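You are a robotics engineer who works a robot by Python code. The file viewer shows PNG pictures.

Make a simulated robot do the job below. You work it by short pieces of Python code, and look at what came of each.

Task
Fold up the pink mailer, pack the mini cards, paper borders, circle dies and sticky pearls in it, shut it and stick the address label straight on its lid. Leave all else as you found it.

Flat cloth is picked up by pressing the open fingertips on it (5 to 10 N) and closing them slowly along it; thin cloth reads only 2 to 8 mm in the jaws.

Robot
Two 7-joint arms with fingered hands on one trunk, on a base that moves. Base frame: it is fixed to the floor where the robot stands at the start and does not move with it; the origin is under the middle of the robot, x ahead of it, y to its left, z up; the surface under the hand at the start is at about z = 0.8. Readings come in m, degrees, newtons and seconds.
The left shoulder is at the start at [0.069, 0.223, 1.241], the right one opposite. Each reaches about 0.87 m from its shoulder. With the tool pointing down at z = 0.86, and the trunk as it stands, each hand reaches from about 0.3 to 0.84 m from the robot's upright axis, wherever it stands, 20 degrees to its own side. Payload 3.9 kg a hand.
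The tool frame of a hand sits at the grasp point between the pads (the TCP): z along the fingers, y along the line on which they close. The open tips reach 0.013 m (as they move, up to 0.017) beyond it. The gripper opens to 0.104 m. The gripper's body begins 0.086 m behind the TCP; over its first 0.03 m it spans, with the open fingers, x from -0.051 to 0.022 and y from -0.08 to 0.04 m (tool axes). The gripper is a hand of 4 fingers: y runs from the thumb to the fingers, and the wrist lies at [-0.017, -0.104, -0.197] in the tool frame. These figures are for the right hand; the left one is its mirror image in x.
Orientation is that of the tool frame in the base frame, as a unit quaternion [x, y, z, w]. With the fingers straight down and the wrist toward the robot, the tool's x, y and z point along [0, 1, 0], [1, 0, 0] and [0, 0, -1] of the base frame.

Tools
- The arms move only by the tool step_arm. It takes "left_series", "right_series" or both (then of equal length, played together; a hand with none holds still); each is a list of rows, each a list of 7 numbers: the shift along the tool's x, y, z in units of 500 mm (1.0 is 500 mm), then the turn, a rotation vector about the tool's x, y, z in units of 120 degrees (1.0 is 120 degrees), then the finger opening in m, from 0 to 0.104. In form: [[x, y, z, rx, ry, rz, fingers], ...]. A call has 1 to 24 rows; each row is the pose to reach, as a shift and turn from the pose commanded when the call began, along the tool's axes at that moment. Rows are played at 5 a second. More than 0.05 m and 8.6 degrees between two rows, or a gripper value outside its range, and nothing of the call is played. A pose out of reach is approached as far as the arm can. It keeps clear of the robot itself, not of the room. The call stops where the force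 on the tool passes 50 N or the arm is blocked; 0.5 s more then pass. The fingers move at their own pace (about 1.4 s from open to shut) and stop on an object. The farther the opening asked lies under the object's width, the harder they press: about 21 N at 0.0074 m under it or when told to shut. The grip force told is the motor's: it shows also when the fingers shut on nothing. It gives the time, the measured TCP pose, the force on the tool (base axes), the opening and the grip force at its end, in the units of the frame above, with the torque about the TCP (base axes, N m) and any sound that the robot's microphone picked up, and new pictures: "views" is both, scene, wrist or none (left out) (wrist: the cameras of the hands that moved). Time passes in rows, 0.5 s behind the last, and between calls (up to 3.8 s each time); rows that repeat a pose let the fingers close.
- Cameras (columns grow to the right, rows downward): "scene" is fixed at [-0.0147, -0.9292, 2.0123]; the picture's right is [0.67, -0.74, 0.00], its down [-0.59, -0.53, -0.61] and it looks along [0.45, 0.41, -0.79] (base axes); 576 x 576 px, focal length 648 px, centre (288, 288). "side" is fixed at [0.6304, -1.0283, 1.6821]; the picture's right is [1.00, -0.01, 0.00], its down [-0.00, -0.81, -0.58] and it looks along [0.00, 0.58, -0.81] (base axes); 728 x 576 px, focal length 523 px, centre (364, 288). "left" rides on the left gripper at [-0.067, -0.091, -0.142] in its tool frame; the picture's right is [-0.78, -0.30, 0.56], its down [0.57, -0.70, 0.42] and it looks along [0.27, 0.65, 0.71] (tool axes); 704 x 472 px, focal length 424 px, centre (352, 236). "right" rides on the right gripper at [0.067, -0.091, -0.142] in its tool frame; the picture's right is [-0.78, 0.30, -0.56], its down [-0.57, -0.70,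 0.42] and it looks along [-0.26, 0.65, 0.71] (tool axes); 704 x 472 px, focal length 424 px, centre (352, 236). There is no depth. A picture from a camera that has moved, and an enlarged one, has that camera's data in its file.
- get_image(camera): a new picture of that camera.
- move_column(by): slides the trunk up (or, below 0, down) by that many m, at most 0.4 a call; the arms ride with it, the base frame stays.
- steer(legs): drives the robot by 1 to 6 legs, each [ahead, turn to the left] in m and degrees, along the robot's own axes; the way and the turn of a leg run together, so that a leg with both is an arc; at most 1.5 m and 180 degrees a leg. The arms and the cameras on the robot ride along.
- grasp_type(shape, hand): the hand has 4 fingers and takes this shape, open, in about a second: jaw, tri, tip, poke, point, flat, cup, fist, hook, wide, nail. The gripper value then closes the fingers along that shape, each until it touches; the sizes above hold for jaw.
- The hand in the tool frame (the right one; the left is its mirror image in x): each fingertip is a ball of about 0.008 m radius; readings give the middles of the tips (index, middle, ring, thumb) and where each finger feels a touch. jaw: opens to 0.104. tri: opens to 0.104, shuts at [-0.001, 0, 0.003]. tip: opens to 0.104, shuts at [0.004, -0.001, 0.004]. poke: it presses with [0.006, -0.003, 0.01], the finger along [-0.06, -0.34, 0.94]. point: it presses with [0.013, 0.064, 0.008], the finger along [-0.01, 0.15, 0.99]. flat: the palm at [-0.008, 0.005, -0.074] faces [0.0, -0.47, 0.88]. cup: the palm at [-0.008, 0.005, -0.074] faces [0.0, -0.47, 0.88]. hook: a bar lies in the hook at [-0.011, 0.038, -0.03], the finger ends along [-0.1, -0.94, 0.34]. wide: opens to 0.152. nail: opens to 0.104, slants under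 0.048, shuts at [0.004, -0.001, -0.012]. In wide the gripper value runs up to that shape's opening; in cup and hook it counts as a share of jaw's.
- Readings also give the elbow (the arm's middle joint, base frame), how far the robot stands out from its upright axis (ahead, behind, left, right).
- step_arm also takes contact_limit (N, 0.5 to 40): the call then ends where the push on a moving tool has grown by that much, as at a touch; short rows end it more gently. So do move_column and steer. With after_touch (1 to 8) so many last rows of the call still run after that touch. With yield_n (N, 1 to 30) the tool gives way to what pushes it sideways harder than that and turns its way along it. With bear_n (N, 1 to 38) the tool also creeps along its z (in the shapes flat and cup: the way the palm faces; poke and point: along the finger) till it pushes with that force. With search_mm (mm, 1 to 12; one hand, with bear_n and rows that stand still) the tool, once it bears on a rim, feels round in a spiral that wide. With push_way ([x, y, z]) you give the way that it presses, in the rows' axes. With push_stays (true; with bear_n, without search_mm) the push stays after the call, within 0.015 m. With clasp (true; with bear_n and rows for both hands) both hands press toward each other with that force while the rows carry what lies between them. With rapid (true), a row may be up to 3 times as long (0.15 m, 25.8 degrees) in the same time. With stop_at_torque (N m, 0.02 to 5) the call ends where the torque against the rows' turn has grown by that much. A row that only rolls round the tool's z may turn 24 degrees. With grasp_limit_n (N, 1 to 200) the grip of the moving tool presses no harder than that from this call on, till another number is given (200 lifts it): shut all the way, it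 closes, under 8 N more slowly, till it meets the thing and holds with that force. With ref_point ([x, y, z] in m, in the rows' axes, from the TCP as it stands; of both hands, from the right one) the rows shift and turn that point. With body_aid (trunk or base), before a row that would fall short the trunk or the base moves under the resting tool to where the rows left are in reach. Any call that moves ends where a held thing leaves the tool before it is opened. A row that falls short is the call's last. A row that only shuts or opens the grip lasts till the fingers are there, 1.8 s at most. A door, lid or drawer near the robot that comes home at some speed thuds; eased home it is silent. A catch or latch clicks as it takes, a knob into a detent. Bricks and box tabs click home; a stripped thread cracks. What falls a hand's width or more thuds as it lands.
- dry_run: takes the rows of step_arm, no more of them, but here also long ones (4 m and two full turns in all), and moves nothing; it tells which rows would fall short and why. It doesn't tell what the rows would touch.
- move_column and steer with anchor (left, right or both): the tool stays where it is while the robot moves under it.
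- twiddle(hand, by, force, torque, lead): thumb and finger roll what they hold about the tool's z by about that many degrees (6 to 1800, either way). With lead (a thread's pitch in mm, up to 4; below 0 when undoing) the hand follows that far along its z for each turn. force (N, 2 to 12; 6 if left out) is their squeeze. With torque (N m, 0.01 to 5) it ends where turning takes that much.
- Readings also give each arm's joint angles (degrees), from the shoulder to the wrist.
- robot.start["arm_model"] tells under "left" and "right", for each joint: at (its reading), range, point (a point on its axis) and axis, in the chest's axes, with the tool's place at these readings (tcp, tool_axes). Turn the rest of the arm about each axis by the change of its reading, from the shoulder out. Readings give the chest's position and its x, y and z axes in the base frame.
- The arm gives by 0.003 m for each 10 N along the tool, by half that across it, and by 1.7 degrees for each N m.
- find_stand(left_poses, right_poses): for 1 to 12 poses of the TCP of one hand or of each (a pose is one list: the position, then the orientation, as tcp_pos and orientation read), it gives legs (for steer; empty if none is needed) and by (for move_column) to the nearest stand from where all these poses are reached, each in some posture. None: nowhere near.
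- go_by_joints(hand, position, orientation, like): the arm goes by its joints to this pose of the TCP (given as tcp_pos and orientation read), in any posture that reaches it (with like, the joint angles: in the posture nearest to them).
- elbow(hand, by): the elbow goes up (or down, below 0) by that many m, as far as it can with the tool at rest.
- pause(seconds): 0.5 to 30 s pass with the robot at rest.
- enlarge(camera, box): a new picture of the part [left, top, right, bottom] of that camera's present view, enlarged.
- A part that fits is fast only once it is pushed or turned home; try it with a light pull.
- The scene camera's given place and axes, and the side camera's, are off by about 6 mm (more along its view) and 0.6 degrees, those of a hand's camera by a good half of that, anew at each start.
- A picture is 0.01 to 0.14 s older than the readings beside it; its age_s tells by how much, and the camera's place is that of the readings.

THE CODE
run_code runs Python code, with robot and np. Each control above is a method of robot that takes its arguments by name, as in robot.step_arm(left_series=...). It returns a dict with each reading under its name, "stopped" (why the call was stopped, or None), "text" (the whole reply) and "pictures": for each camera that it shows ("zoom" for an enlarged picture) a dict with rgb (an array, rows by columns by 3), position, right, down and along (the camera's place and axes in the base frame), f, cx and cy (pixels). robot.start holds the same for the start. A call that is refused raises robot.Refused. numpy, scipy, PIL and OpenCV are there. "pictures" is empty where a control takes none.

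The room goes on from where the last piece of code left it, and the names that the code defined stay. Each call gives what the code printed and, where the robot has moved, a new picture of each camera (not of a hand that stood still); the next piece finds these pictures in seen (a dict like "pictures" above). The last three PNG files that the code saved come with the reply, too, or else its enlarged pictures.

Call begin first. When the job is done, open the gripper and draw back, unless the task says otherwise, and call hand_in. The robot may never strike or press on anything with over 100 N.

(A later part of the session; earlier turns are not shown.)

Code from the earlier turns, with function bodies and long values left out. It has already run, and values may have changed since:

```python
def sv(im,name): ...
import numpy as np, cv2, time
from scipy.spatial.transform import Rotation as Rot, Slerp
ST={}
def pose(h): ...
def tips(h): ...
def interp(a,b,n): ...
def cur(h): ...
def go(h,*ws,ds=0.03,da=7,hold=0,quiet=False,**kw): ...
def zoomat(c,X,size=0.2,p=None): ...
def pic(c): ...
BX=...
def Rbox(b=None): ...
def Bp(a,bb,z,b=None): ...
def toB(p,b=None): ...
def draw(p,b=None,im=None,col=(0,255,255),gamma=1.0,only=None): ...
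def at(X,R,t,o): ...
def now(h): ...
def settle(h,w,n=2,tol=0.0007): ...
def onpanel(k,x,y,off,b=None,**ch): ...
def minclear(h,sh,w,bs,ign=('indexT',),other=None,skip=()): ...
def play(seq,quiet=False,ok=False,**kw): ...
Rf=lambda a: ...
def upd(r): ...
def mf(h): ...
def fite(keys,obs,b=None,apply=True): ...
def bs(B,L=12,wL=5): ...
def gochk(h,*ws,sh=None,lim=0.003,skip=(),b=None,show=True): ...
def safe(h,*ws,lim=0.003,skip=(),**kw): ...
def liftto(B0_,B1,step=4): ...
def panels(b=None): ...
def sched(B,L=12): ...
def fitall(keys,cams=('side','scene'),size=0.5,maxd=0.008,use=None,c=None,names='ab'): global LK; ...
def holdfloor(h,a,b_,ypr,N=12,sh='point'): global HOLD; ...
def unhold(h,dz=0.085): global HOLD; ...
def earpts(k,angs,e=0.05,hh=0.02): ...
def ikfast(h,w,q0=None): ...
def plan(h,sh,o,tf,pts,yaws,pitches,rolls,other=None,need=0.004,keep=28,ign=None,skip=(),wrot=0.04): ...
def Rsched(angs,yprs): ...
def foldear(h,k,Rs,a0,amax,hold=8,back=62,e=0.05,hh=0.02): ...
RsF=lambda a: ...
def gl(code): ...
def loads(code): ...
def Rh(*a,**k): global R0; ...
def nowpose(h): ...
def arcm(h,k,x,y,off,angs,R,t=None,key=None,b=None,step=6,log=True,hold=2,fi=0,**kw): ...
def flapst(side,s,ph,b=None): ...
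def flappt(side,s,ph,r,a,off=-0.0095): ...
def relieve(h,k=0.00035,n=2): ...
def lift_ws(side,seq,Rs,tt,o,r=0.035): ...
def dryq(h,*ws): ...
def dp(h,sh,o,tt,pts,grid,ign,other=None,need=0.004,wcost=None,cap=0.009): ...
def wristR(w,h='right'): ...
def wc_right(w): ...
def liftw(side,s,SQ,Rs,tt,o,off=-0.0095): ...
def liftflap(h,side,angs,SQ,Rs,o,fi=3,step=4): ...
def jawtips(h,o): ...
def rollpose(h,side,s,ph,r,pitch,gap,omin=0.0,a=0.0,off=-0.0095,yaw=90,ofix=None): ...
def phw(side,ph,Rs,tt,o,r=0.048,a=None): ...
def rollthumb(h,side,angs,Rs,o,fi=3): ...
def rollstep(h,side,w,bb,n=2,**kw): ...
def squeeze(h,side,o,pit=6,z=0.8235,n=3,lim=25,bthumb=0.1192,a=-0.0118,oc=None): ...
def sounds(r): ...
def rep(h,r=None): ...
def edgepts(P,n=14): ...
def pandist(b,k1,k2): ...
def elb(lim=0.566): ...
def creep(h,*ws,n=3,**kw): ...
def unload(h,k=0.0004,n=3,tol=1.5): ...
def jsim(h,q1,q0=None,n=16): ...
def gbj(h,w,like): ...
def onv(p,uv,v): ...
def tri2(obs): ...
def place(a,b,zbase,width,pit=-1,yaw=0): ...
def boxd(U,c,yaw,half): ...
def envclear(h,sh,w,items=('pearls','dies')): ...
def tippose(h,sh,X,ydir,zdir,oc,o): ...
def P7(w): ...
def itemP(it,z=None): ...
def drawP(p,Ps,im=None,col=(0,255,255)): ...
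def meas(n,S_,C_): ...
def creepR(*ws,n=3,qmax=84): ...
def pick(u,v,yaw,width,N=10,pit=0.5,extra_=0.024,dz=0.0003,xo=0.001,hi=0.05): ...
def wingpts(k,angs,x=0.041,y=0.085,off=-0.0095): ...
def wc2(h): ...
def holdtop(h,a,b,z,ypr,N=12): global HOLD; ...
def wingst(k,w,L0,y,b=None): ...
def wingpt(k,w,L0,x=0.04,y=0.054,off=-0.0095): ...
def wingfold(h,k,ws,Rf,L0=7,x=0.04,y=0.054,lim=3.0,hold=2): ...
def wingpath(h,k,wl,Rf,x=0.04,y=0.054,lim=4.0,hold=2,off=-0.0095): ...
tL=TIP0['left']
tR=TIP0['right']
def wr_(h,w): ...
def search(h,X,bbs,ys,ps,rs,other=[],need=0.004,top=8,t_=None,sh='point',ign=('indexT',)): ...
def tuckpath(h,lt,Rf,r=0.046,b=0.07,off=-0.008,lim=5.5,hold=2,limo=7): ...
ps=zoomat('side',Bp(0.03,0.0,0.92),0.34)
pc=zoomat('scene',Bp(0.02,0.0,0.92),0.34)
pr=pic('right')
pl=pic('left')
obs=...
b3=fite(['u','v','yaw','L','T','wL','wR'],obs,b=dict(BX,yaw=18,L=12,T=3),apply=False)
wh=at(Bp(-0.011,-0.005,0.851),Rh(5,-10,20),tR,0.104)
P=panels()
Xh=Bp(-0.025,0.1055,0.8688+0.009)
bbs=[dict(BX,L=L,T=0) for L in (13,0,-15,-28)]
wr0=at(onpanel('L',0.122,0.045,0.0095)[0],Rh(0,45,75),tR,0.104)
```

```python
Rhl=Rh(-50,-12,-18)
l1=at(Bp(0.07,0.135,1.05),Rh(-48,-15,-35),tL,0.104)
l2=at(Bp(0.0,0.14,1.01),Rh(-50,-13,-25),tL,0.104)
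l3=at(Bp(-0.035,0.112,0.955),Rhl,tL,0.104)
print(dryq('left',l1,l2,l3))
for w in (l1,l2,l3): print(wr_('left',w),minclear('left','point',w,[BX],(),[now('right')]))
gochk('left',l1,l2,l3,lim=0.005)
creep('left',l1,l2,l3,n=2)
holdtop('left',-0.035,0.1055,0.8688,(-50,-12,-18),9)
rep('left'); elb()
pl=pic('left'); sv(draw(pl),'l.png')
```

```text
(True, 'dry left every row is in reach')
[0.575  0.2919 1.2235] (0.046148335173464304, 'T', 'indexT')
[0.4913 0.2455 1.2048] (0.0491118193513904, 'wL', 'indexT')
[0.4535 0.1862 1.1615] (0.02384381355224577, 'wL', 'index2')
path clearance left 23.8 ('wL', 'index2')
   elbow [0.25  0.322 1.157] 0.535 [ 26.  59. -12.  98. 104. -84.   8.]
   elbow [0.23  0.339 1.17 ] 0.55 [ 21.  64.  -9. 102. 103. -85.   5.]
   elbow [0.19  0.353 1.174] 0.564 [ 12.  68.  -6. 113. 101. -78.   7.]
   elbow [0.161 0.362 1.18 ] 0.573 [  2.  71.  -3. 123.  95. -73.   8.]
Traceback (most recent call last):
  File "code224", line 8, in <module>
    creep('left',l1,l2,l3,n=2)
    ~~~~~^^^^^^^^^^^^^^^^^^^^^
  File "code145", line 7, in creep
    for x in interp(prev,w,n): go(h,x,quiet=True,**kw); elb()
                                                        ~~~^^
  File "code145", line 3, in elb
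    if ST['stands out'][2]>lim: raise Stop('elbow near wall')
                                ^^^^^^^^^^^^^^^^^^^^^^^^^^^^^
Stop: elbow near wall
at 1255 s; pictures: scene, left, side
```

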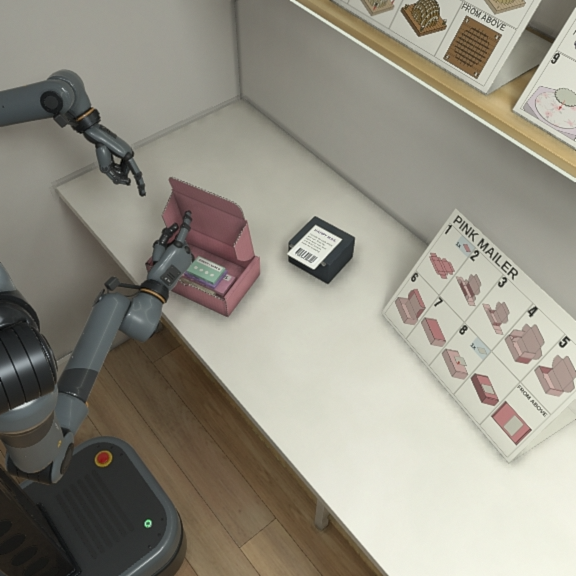

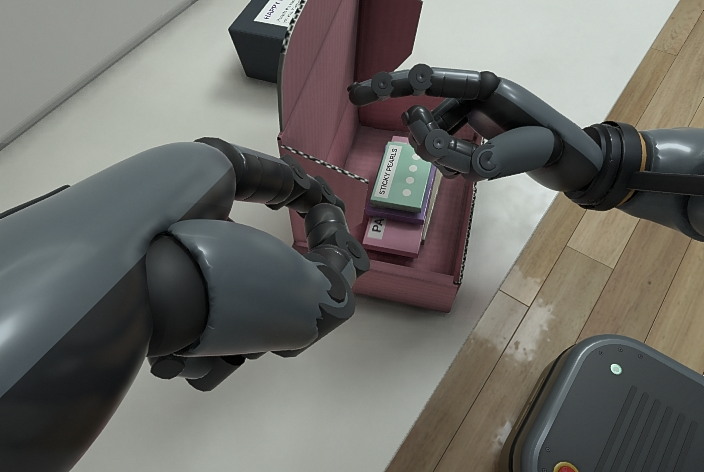

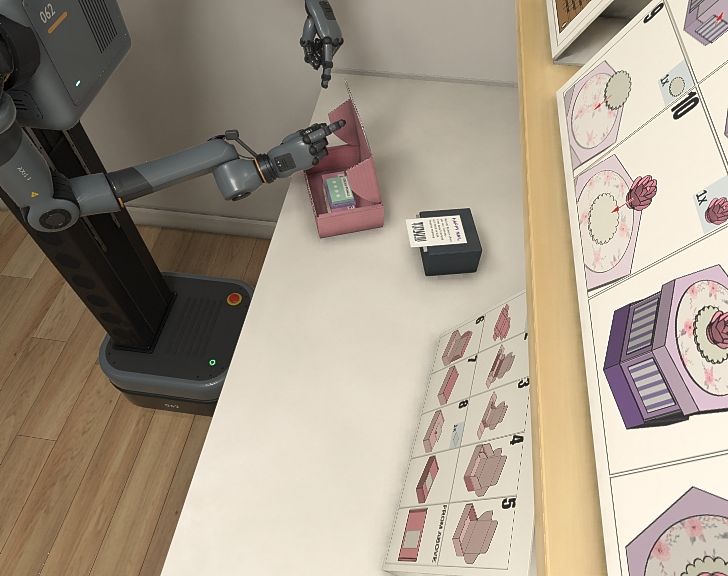

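```python
r=upd(robot.elbow(hand='left',by=-0.09)); elb(0.58)
creep('left',l3,n=3)
```

```text
elbow [0.163 0.313 1.094] 0.527 [  2.  51.   4. 123.  82. -90.   8.]
   elbow [0.15  0.313 1.092] 0.526 [ -0.  50.   2. 126.  77. -87.   8.]
   elbow [0.138 0.308 1.09 ] 0.524 [ -3.  50.  -2. 129.  72. -84.  10.]
   elbow [0.129 0.306 1.085] 0.521 [ -5.  49.  -6. 132.  65. -81.  11.]
at 1258 s; pictures: scene, left, side
```

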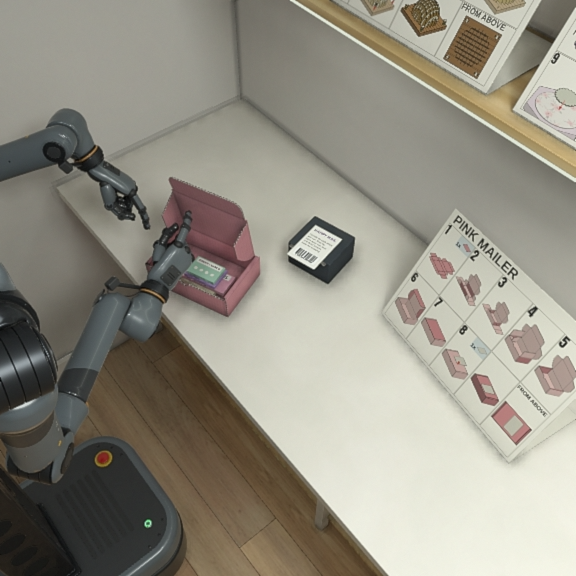

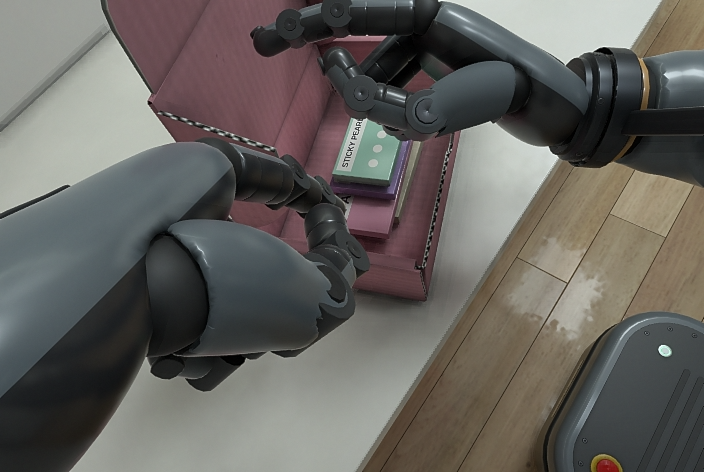

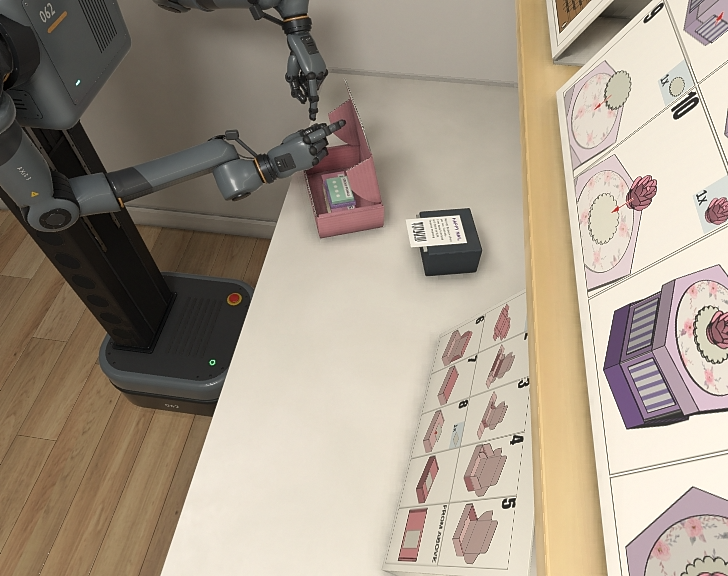

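```python
holdtop('left',-0.035,0.1058,0.8688,(-50,-12,-18),8)
rep('left'); elb()
pc=zoomat('scene',Bp(-0.035,0.105,0.87),0.14); sv(draw(pc),'c.png')
```

```text
path clearance left 8.2 ('tL', 'indexT')
   | left_touch: [[-0.0093, 0.0665, 0.006], -, -, -] | stopped in row 8 (left hand): the force on the tool changed by as much as was asked; the commanded pose now lies on the row's line, as far along as the tool got
left p [0.4786 0.0073 0.8827] F [-0.3, -0.6, 0.9] T [-0.03, -0.06, 0.01] op 0.0961 gf 0.1 elb [0.1634, 0.2675, 1.0717]
   | left_mean force: [-0.61, -0.13, 6.55] | left_touch: [[-0.0099, 0.0689, 0.0049], -, -, -] | right_mean force: [0.18, -0.05, 0.02]
left p [0.4774 0.0061 0.882 ] F [-0.3, -0.2, 8.1] T [-0.42, -0.31, -0.03] op 0.0001 gf 0.1 elb [0.1617, 0.2694, 1.0685]
relieved [-0.42 -0.48  7.38]
holder tip [-0.0338  0.1021  0.8755]
F [-0.5 -0.4  7.4] T [-0.45, -0.33, 0.0] mid [-0.0366  0.1752  0.931 ] th [-0.0477  0.1265  0.9063] op 0.0960 gf 0.1 other [-0.11 -0.    0.02] 
   elbow [0.121 0.29  1.068] 0.504 [ -6.  46. -15. 123.  58. -71.   5.]
at 1266 s; pictures: scene, left, side, c.png
```

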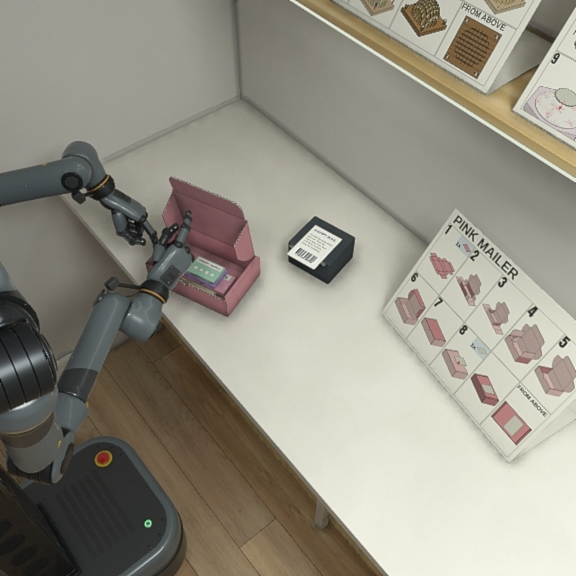

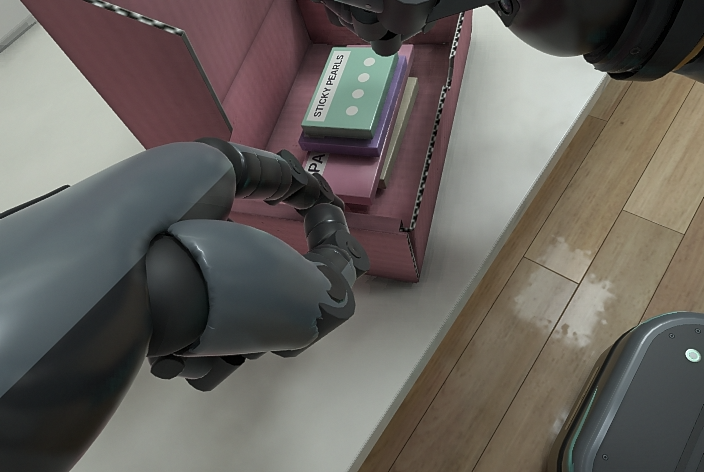

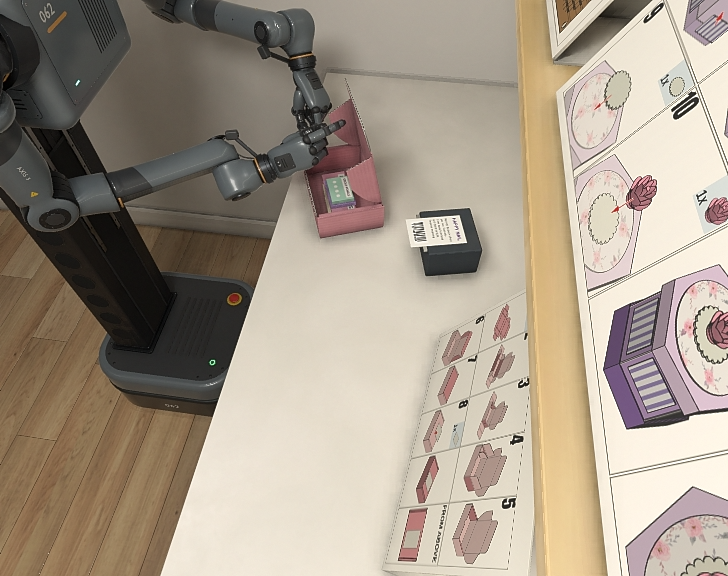

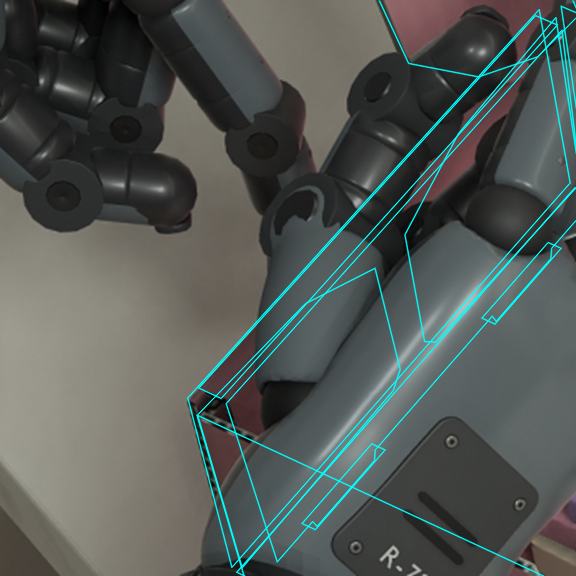

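```python
Rs_=Rh(10,55,65)
def lidw(L,y=0.122,b=0.05,off=0.008,R=None): return at(onpanel('L',y,b,off,b=dict(BX,L=L))[0],Rs_ if R is None else R,tR,0.104)
for L in (18,13,0,-15,-28): print(L,minclear('right','point',lidw(L),[dict(BX,L=min(L,13))],('indexT',),[now('left')]),wr_('right',lidw(L)))
print(dryq('right',*[lidw(L) for L in (18,13,0,-15,-28)]))
gochk('right',lidw(18),lim=0.003)
go('right',lidw(18),quiet=True,hold=1)
for L in (13,6,-1,-8,-15,-21,-27):
    go('right',lidw(L),hold=2,quiet=True,ds=0.008)
    print(L,mf('right'),mf('left'),[i for i,x in enumerate(ST.get('right_touch') or []) if x])
    if np.linalg.norm(mf('right'))>3.2: print('GUARD'); break
ps=zoomat('side',Bp(0.05,0.0,0.92),0.36); sv(draw(ps,dict(BX,L=L)),'s.png')
```

```text
18 (0.020210966490067508, 'L', 'index3') [ 0.3761 -0.1187  0.9442]
13 (0.009603841927829343, 'L', 'index3') [ 0.3856 -0.115   0.9474]
0 (0.00965983608014206, 'L', 'index3') [ 0.411  -0.105   0.9513]
-15 (0.009404761566560522, 'L', 'index3') [ 0.4405 -0.0933  0.9481]
-28 (0.008919466049639104, 'L', 'index3') [ 0.4648 -0.0838  0.9387]
(True, 'dry right every row is in reach')
path clearance right 10.7 ('L', 'indexT')
13 [-0.08 -0.15  0.18] [ 0.02 -0.35  7.02] []
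6 [-0.1  -0.11 -0.04] [ 0.24 -1.1   7.23] []
-1 [-1.33  0.14 -0.39] [ 0.49 -0.99  7.47] [0]
-8 [-0.82  0.39 -0.1 ] [ 0.41 -1.2   7.52] [0]
-15 [-0.5  -0.13  0.37] [ 0.34 -1.28  7.38] [0]
-21 [-0.92  0.29  0.5 ] [ 0.91 -0.93  7.49] [0]
-27 [-1.26 -0.62  1.29] [ 1.06 -0.8   7.08] [0]
at 1275 s; pictures: scene, right, side, s.png
```

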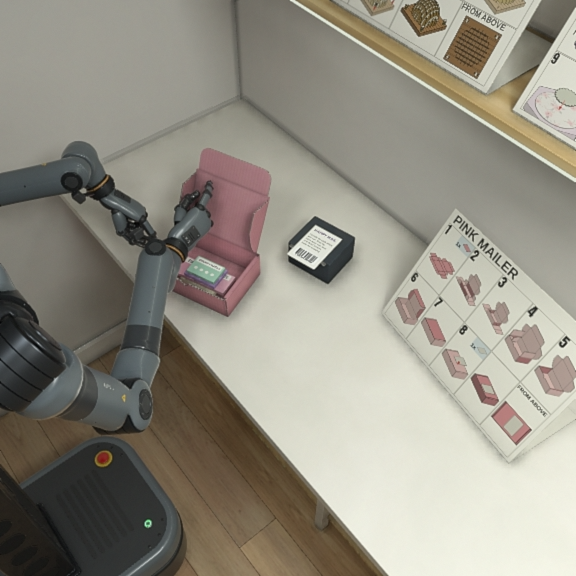

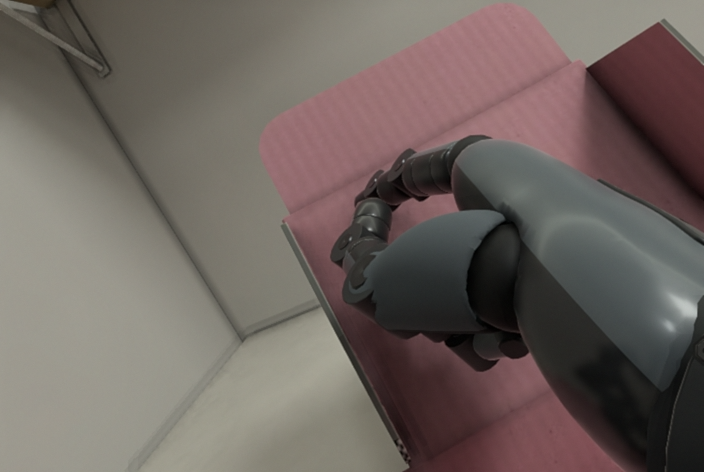

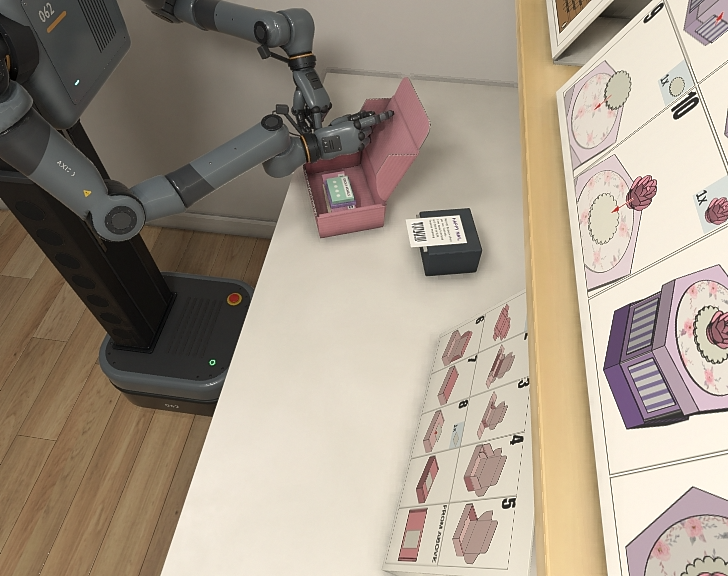

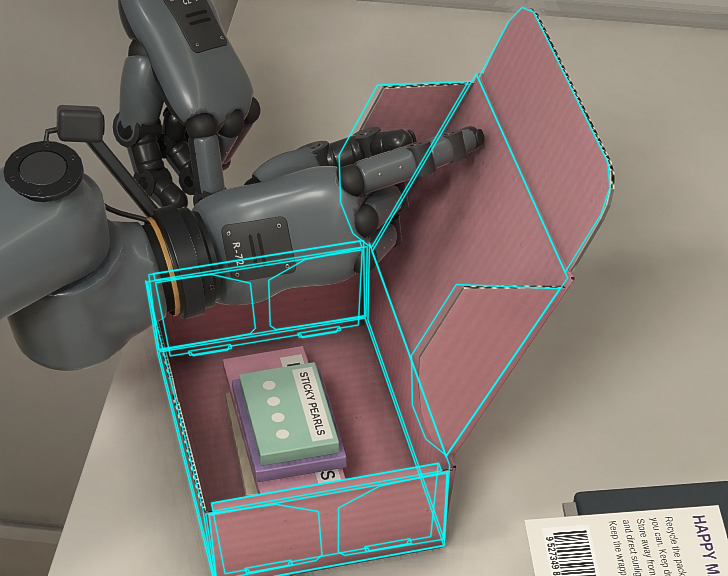

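```python
r=upd(robot.pause(seconds=4)); print(mf('right'))
for L in (-20,-14,-8,-2,3):
    go('right',lidw(L),hold=2,quiet=True,ds=0.008)
    print(L,mf('right'),mf('left'),[i for i,x in enumerate(ST.get('right_touch') or []) if x])
r=upd(robot.pause(seconds=2))
ps=zoomat('side',Bp(0.05,0.0,0.92),0.36); sv(draw(ps,dict(BX,L=-10)),'s.png')
pc=zoomat('scene',Bp(0.05,0.0,0.94),0.34); sv(draw(pc,dict(BX,L=-10)),'c.png')
```

```text
[-1.37 -0.01  0.53]
-20 [-0.52 -0.29  0.53] [ 0.95 -0.92  7.55] [0]
-14 [-0.5  -0.22  0.12] [ 0.25 -0.88  7.85] []
-8 [-0.04  0.37  0.05] [ 0.48 -0.4   7.2 ] []
-2 [-0.05  0.21  0.35] [ 0.24 -1.11  7.38] []
3 [-0.29 -0.   -0.03] [ 0.25 -0.83  7.15] []
at 1287 s; pictures: scene, right, left, side, s.png, c.png
```

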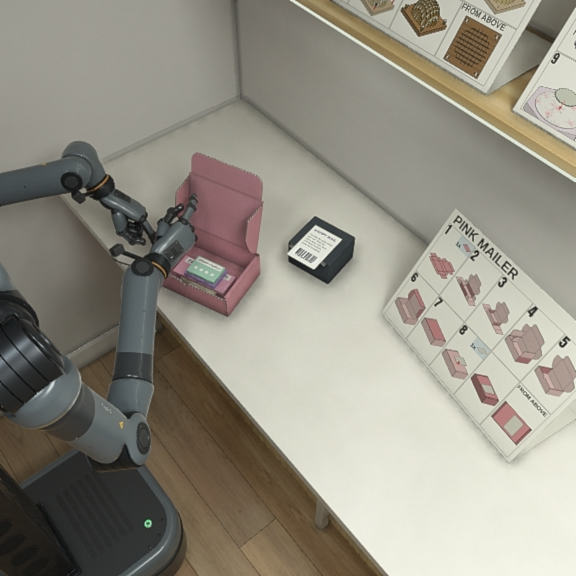

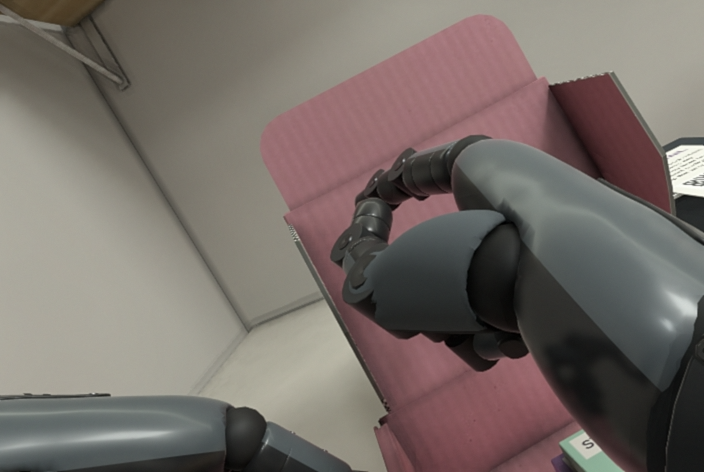

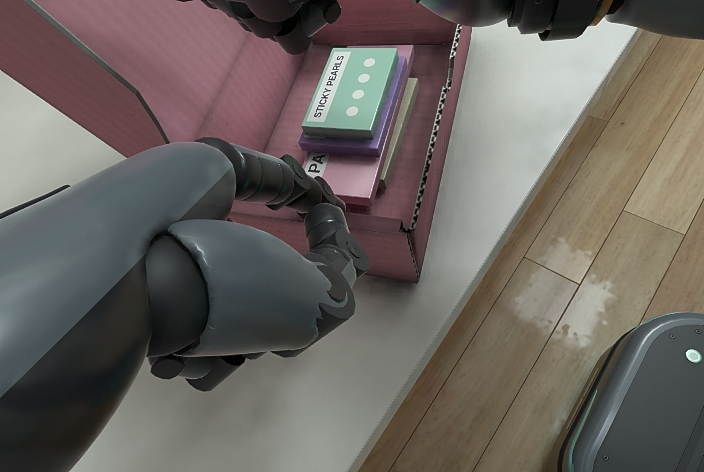

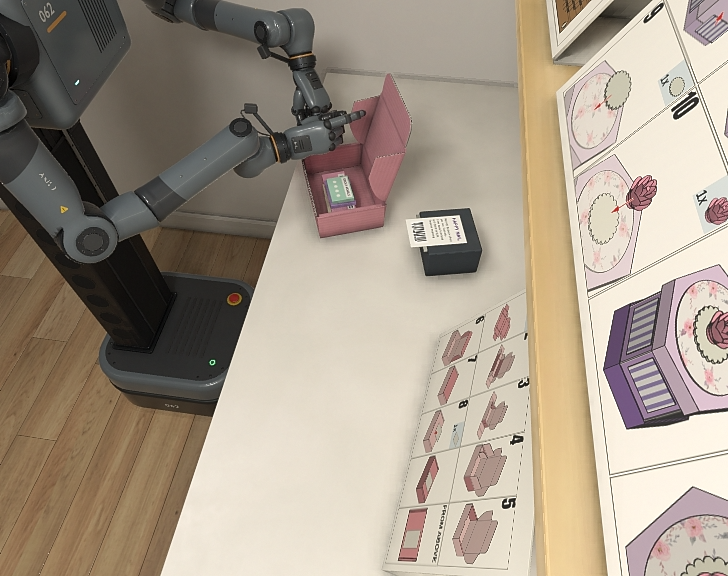

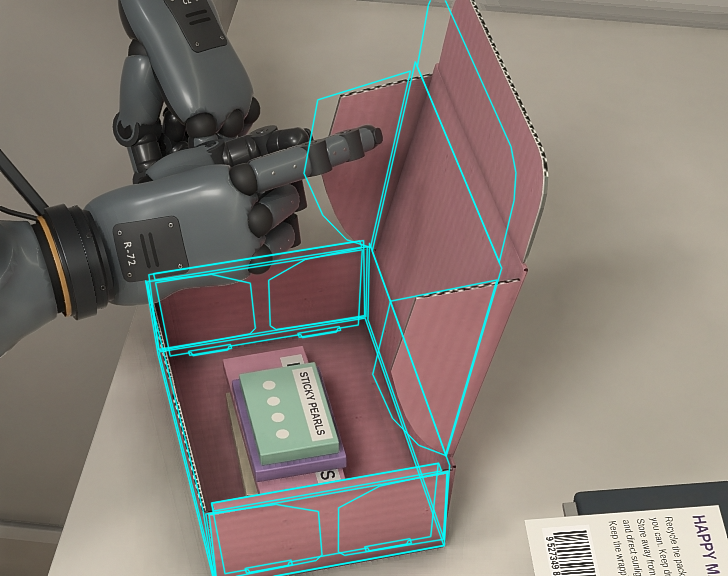

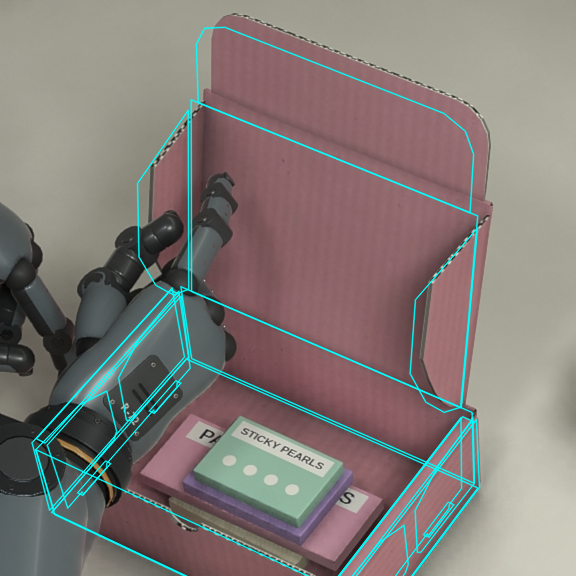

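```python
obs=[(ps,'L',1,(526,269)),(ps,'wR',4,(416,297)),(ps,'wL',4,(339,96)),(ps,'T',(3,4),(510,75)),(ps,'B',1,(455,467)),
     (pc,'L',1,(491,202)),(pc,'L',2,(205,89)),(pc,'wR',4,(428,283)),(pc,'wL',4,(152,168)),(pc,'T',(3,4),(350,52)),(pc,'B',1,(476,410))]
b3=fite(['B','L','T'],obs,b=dict(BX,L=-15),apply=False)
BX.update(b3)
unhold('left',0.06); elb()
bbs=[dict(BX,L=L,T=t) for L,t in ((BX['L'],0),(-9,0),(-9,35),(-9,70),(-9,98))]
ws_=lidw(-10,b=0.055)
res=search('left',[onpanel('T',0.05,0.062,-0.0095,b=bb)[0] for bb in bbs],bbs,(-15,-25,-35,-45,-55),(-40,-30,-20,-10),(-30,-40,-50,-60,-70),other=[('right','point',ws_)],top=12,need=0.005)
```

```text
{'B': 85.0729, 'L': -10.9467, 'T': 2.1823} res mm [ 0.3 -0.4 -1.1 -1.3  0.1 -1.3 -0.8  0.5 -1.4 -0.2  1.1  0.3  0.  -0.1 -0.4 -0.9 -0.7  1.2 -0.3 -0.9]
path clearance left 16.6 ('tL', 'indexT')
   elbow [0.127 0.299 1.081] 0.517 [ -5.  48.  -9. 130.  63. -78.  10.]
   (0.0, 7.1, (-15, -30, -60), ('T', 'index2'), array([0.55  , 0.2577, 1.1186]), array([-0.68, -0.6 , -0.43]))
   (0.0, 6.7, (-25, -20, -60), ('T', 'index2'), array([0.5468, 0.2593, 1.1125]), array([-0.65, -0.59, -0.47]))
   (0.0, 6.3, (-15, -30, -50), ('T', 'index2'), array([0.5524, 0.2368, 1.1579]), array([-0.65, -0.51, -0.56]))
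   (0.0, 6.3, (-35, -10, -60), ('T', 'index2'), array([0.5445, 0.2622, 1.1028]), array([-0.63, -0.6 , -0.49]))
   (0.0, 6.2, (-25, -30, -30), ('T', 'index2'), array([0.5858, 0.1854, 1.2227]), array([-0.64, -0.18, -0.75]))
   (0.0, 6.1, (-35, -20, -40), ('T', 'index2'), array([0.5772, 0.2245, 1.1837]), array([-0.63, -0.3 , -0.72]))
   (0.0, 5.7, (-15, -30, -40), ('T', 'index2'), array([0.5556, 0.2094, 1.193 ]), array([-0.63, -0.41, -0.66]))
   (0.0, 5.6, (-25, -20, -50), ('T', 'index2'), array([0.5456, 0.2395, 1.1501]), array([-0.61, -0.51, -0.6 ]))
   (0.0, 5.4, (-15, -20, -70), ('T', 'index2'), array([0.5066, 0.2553, 1.0721]), array([-0.56, -0.76, -0.32]))
   (0.0, 5.4, (-25, -10, -70), ('T', 'index2'), array([0.506 , 0.2565, 1.0654]), array([-0.55, -0.77, -0.34]))
   (0.0, 5.3, (-45, -10, -40), ('T', 'index2'), array([0.5696, 0.2344, 1.1688]), array([-0.57, -0.32, -0.75]))
   (0.0, 5.2, (-15, -30, -30), ('T', 'index2'), array([0.5593, 0.1764, 1.2227]), array([-0.6 , -0.29, -0.75]))
at 1289 s; pictures: scene, left, side
```

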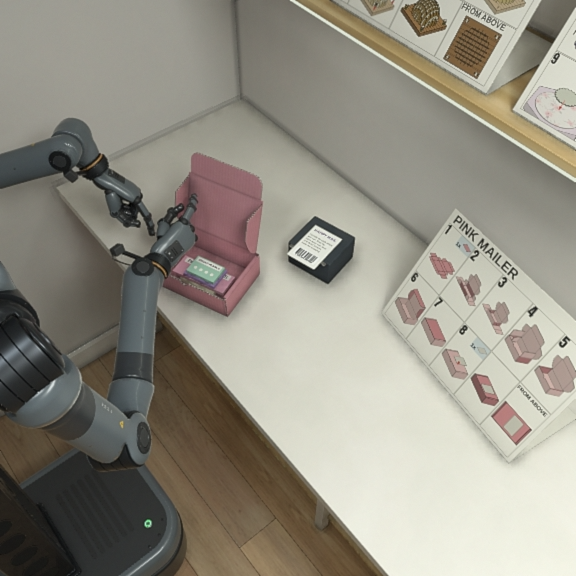

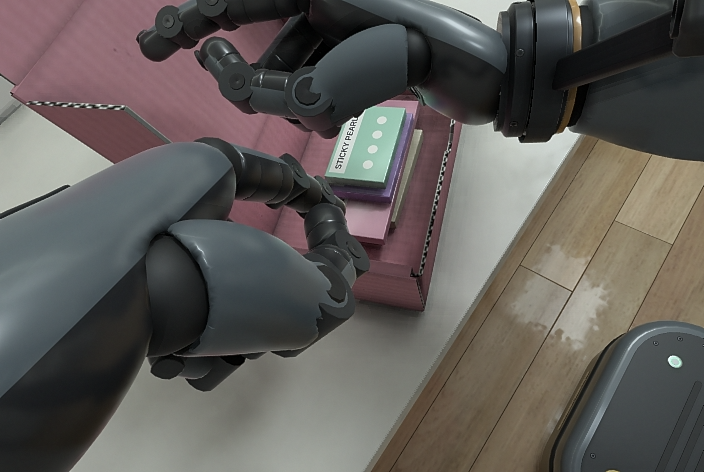

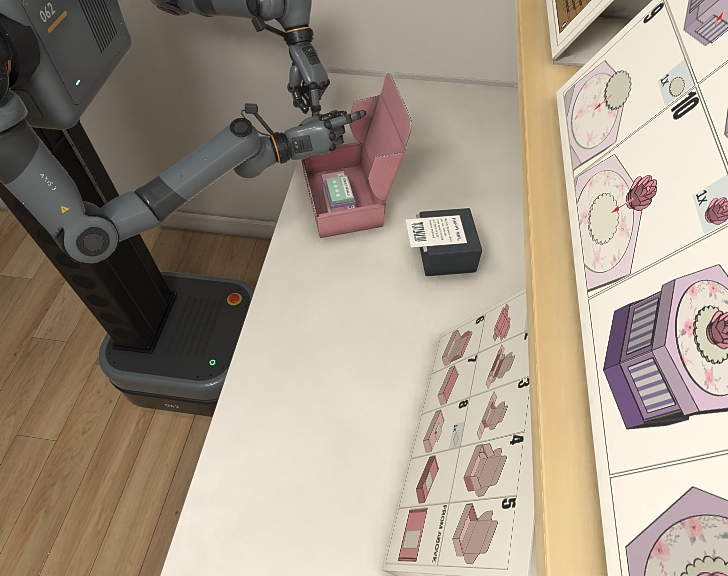

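```python
Rp_=Rh(-25,-25,-50)
l1=at(Bp(0.01,0.14,0.98),Rh(-40,-15,-30),tL,0.104)
l2=at(Bp(0.09,0.135,1.04),Rh(-30,-20,-42),tL,0.104)
l3=at(Bp(0.155,0.12,1.05),Rp_,tL,0.104)
l4=at(onpanel('T',0.052,0.062,-0.024)[0],Rp_,tL,0.104)
print(dryq('left',l1,l2,l3,l4))
for w in (l1,l2,l3,l4): print(wr_('left',w),minclear('left','point',w,[BX],(),[now('right')]))
gochk('left',l1,l2,l3,l4,lim=0.005)
creep('left',l1,l2,l3,l4,n=3)
go('right',lidw(-4,y=0.126,b=0.056),quiet=True,hold=2)
settle('right',lidw(-7,y=0.126,b=0.056))
print(toB(tips('left')[0]),toB(tips('right')[0]))
pr=pic('right'); sv(draw(pr),'r.png')
```

```text
(True, 'dry left every row is in reach')
[0.486  0.2536 1.1667] (0.05311167133956386, 'HAND', 'indexT')
[0.5601 0.3033 1.1995] (0.04873244043802476, 'T', 'indexT')
[0.6322 0.3314 1.1868] (0.03204537607731094, 'T', 'indexT')
[0.6511 0.2765 1.1822] (0.013143427788175874, 'T', 'indexT')
path clearance left 13.1 ('T', 'indexT')
   elbow [0.133 0.3   1.079] 0.519 [ -4.  48.  -5. 127.  69. -80.  11.]
   elbow [0.14  0.304 1.086] 0.52 [ -3.  49.  -1. 125.  74. -82.  12.]
   elbow [0.147 0.307 1.09 ] 0.52 [ -1.  49.   3. 121.  80. -85.  14.]
   elbow [0.17  0.305 1.09 ] 0.519 [  4.  49.   4. 116.  84. -87.  15.]
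   elbow [0.192 0.305 1.097] 0.514 [ 10.  49.   4. 109.  87. -89.  18.]
   elbow [0.224 0.3   1.105] 0.509 [ 15.  48.   4. 102.  91. -91.  19.]
   elbow [0.242 0.294 1.105] 0.501 [ 20.  47.   3.  95.  92. -91.  18.]
   elbow [0.265 0.285 1.118] 0.507 [ 26.  46.   1.  87.  93. -93.  17.]
   elbow [0.291 0.278 1.124] 0.513 [ 30.  45.   0.  80.  94. -94.  15.]
   elbow [0.291 0.271 1.123] 0.497 [ 31.  44.  -1.  80.  92. -92.  16.]
   elbow [0.297 0.265 1.121] 0.478 [ 32.  42.  -3.  81.  91. -91.  18.]
   elbow [0.307 0.256 1.12 ] 0.466 [ 34.  41.  -4.  81.  90. -90.  20.]
[0.1512 0.0619 1.0464] [0.0945 0.0573 0.9917]
at 1302 s; pictures: scene, right, left, side, r.png
```

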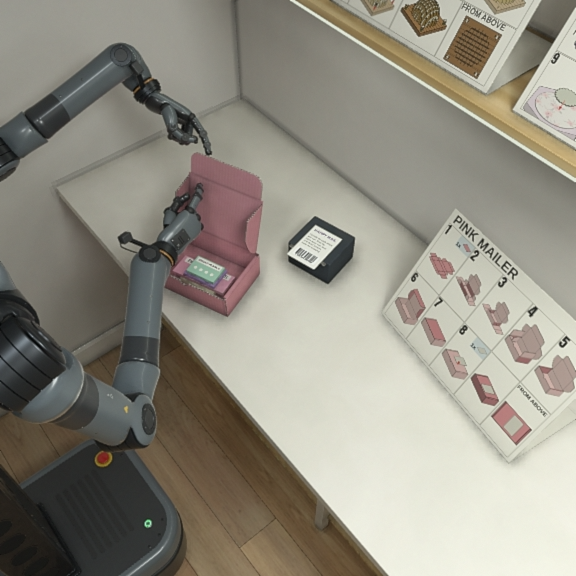

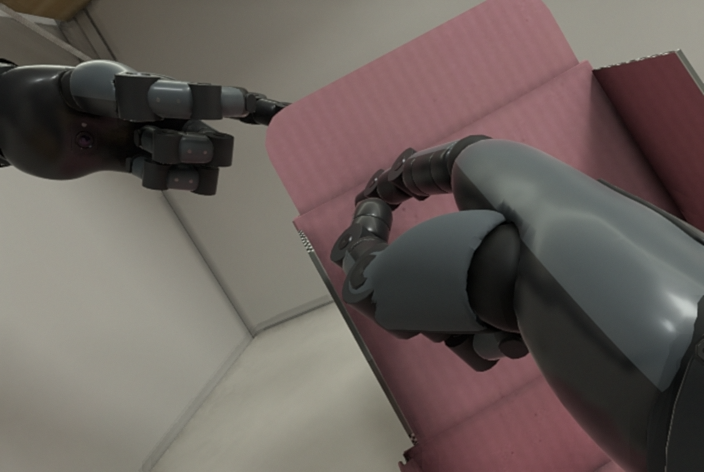

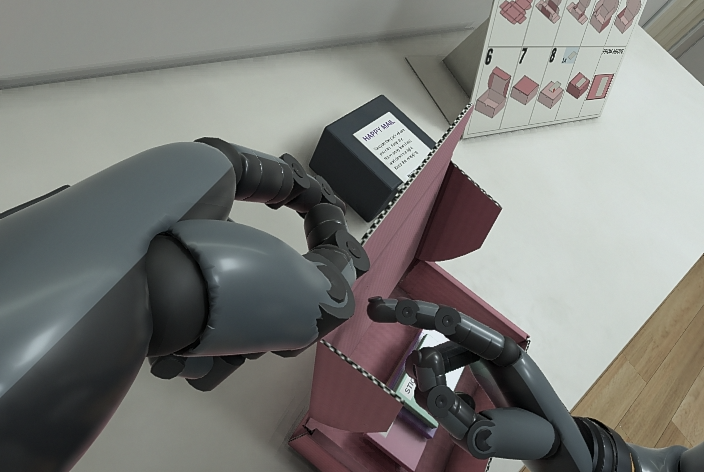

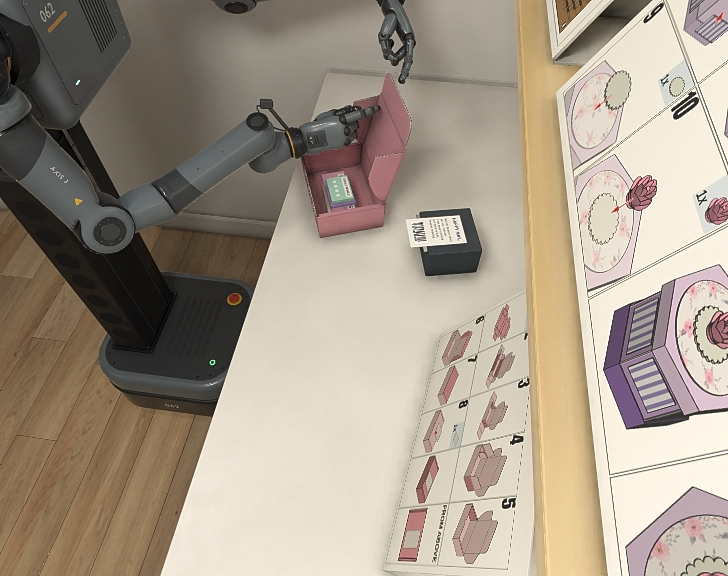

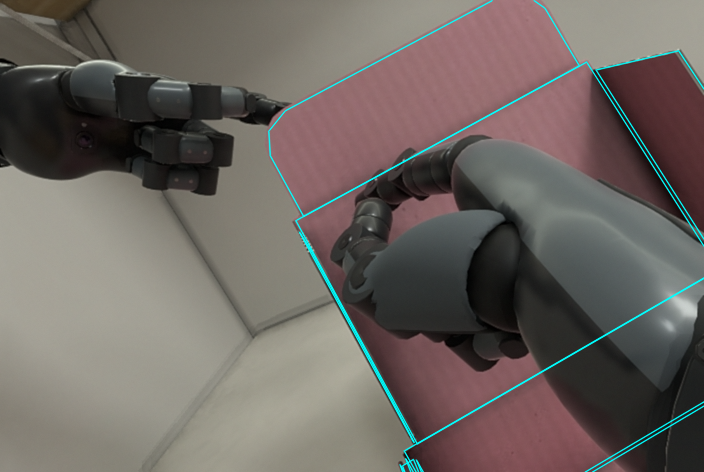

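```python
def go2(wl,wr,n=2,hold=2,**kw):
    sl_=interp(cur('left'),wl,n); sr_=interp(cur('right'),wr,n)
    return play({'left':list(sl_)+[wl]*hold,'right':list(sr_)+[wr]*hold},quiet=True,**kw)
def tuck2(steps,Ls=-7,bp=0.062,bs=0.056,lim=7,limo=9):
    for L,T_,r_,ys in steps:
        bb=dict(BX,L=L,T=T_)
        wl=at(onpanel('T',r_,bp,-0.008,b=bb)[0],Rp_,tL,0.104); wr=lidw(Ls,y=ys,b=bs)
        go2(wl,wr,n=2,hold=3)
        Fl,Fr=mf('left'),mf('right'); pn=panels(bb)['T']; F=Rbox()@Fl
        print(L,T_,'L',Fl,'Fn %.2f Fr %.2f'%(F@pn['n'],F@pn['d']),'R',Fr,'net on box',-(Fl+Fr),[i for i,x in enumerate(ST.get('left_touch') or []) if x],[i for i,x in enumerate(ST.get('right_touch') or []) if x],toB(tips('left')[0]),toB(tips('right')[0]))
        if np.linalg.norm(Fl)>lim or np.linalg.norm(Fr)>limo: print('GUARD'); return False
    return True
tuck2([(-11,2,0.052,0.126),(-7,2,0.052,0.126),(-6.5,8,0.0505,0.1245),(-6,14,0.049,0.123),(-6,21,0.048,0.122),(-6,29,0.047,0.121),(-6,38,0.046,0.120)])
b2=dict(BX,L=-6,T=38)
ps=zoomat('side',Bp(0.05,0.0,0.93),0.38); sv(draw(ps,b2),'s.png')
```

```text
-11 2 L [-0.33  0.05  0.28] Fn 0.39 Fr 0.19 R [-0.02 -0.01 -0.34] net on box [ 0.35 -0.04  0.06] [] [] [0.1349 0.0638 1.0481] [0.097  0.0544 0.992 ]
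-7 2 L [ 0.89  0.43 -0.48] Fn -0.96 Fr -0.32 R [-1.58 -0.47  0.37] net on box [0.69 0.04 0.11] [0] [0] [0.123  0.0626 1.0513] [0.0948 0.0569 0.9922]
-6.5 8 L [ 2.69 -0.17  0.54] Fn -2.65 Fr 0.70 R [-3.76 -0.14  1.88] net on box [ 1.07  0.31 -2.42] [0] [0] [0.118  0.0649 1.0517] [0.0946 0.0572 0.9909]
-6 14 L [ 3.89  0.28 -0.43] Fn -3.86 Fr -0.64 R [-5.37 -0.29  2.96] net on box [ 1.48  0.01 -2.53] [0] [0] [0.1116 0.0612 1.0538] [0.095  0.0563 0.9892]
-6 21 L [5.02 0.13 0.79] Fn -5.08 Fr -0.10 R [-6.32 -0.04  3.92] net on box [ 1.3  -0.09 -4.71] [0] [0] [0.1039 0.0633 1.0539] [0.0953 0.057  0.9874]
-6 29 L [4.54 0.16 2.34] Fn -5.04 Fr 0.82 R [-5.97 -0.69  3.13] net on box [ 1.43  0.53 -5.47] [0] [0] [0.0959 0.063  1.0513] [0.0958 0.0588 0.9844]
-6 38 L [4.04 0.54 2.77] Fn -4.86 Fr 0.63 R [-5.76 -0.2   1.09] net on box [ 1.72 -0.34 -3.86] [0] [0] [0.0891 0.0634 1.049 ] [0.095  0.0586 0.9842]
at 1311 s; pictures: scene, right, left, side, s.png
```

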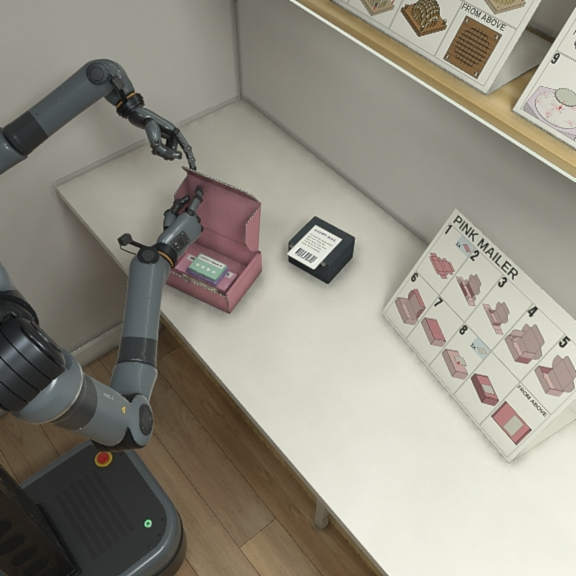

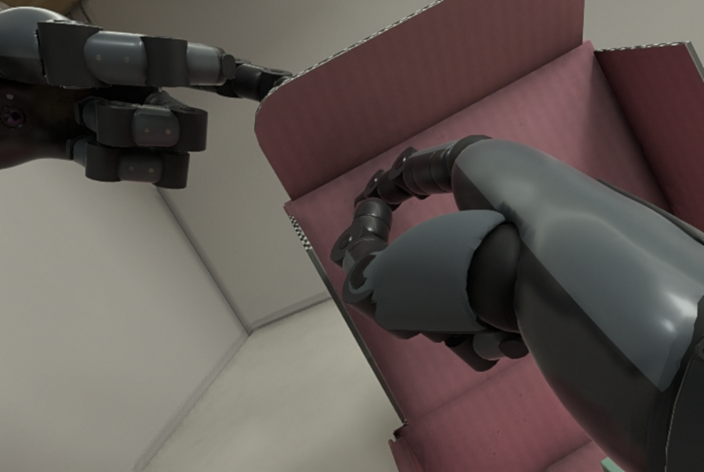

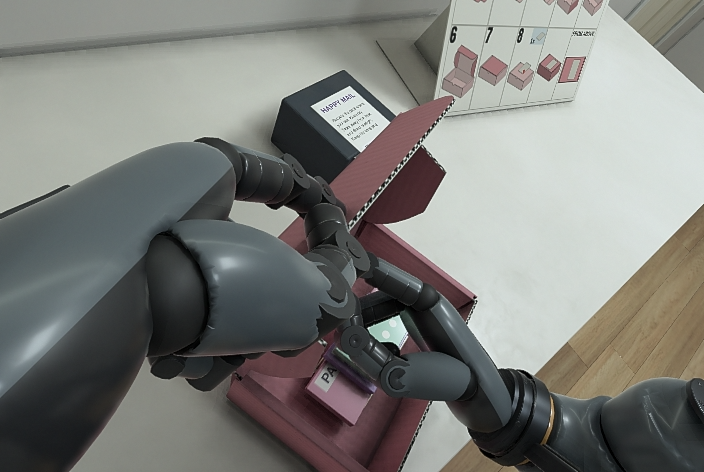

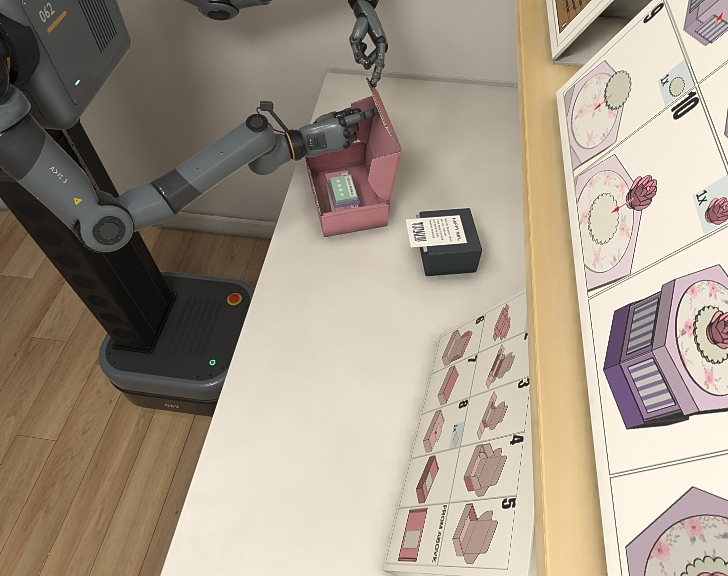

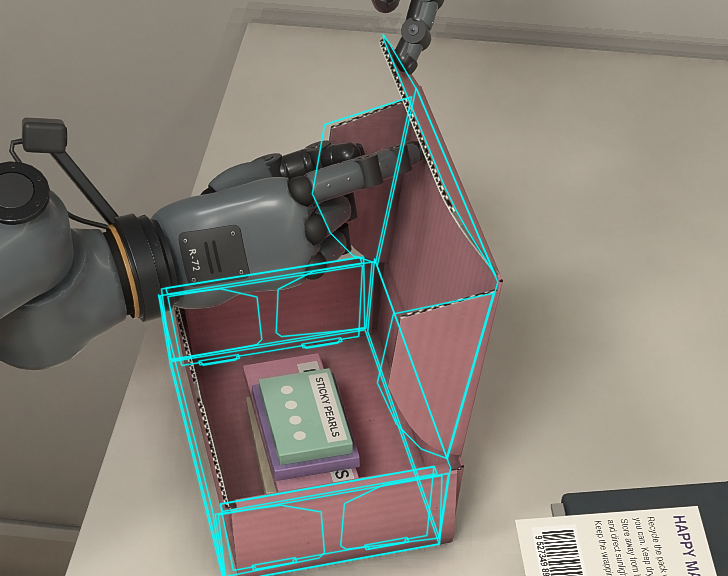

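```python
for T_,ys in [(65,0.118),(83,0.115),(95,0.113)]:
    bb=dict(BX,L=-6,T=T_)
    wl=at(onpanel('T',0.046,0.062,-0.008,b=bb)[0],Rp_,tL,0.104); wr=lidw(-7,y=ys,b=0.056)
    print(T_,minclear('right','point',wr,[bb],(),[('left','point',wl)],skip=('L',)),minclear('left','point',wl,[bb],('indexT',),[]))
ok=tuck2([(-6,47,0.0455,0.1195),(-6,56,0.045,0.1185),(-6,65,0.045,0.1175),(-6,74,0.045,0.1165),(-6,83,0.045,0.115),(-6,90,0.045,0.114),(-6,95,0.045,0.113)])
b2=dict(BX,L=-6,T=95)
ps=zoomat('side',Bp(0.05,0.0,0.93),0.38); sv(draw(ps,b2),'s.png')
pc=zoomat('scene',Bp(0.05,0.0,0.94),0.34); sv(draw(pc,b2),'c.png')
```

```text
65 (0.010709997797049077, 'wL', 'thumb2') (0.008225192548276411, 'T', 'index3')
83 (0.010721324165469613, 'wL', 'thumb2') (0.008073750117987144, 'T', 'index3')
95 (0.010728944439323219, 'wL', 'thumb2') (0.007783382966485902, 'T', 'index3')
-6 47 L [ 4.24 -0.16  2.16] Fn -4.70 Fr -0.75 R [-5.91  0.93  1.7 ] net on box [ 1.67 -0.77 -3.86] [0] [0] [0.0852 0.0643 1.0466] [0.095  0.0576 0.9843]
-6 56 L [4.61 0.2  1.98] Fn -4.66 Fr -1.87 R [-6.01  1.19  1.87] net on box [ 1.4  -1.39 -3.85] [0] [0] [0.0784 0.0608 1.0399] [0.0942 0.0566 0.9839]
-6 65 L [ 3.8  -0.88  2.66] Fn -4.38 Fr -1.52 R [-5.32  0.83  2.73] net on box [ 1.52  0.05 -5.39] [0] [0] [0.0718 0.0641 1.0382] [0.095  0.0556 0.9858]
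-6 74 L [3.34 0.36 3.25] Fn -4.41 Fr -1.51 R [-4.84  0.59  2.63] net on box [ 1.5  -0.95 -5.88] [0] [0] [0.0654 0.0633 1.034 ] [0.0948 0.0559 0.9792]
-6 83 L [2.09 0.71 3.45] Fn -3.93 Fr -0.93 R [-2.9  -0.46  0.87] net on box [ 0.81 -0.25 -4.32] [0] [0] [0.0605 0.0613 1.0257] [0.0951 0.0556 0.9794]
-6 90 L [ 0.82 -0.97  3.41] Fn -3.50 Fr -0.16 R [-0.72 -0.26  0.03] net on box [-0.1   1.23 -3.44] [0] [0] [0.0589 0.0629 1.0217] [0.0941 0.0581 0.9787]
-6 95 L [ 0.31 -1.44  3.35] Fn -3.36 Fr 0.04 R [-0.72 -0.17  0.43] net on box [ 0.41  1.61 -3.78] [0] [0] [0.0608 0.065  1.0164] [0.0934 0.0555 0.9783]
at 1320 s; pictures: scene, right, left, side, s.png, c.png
```

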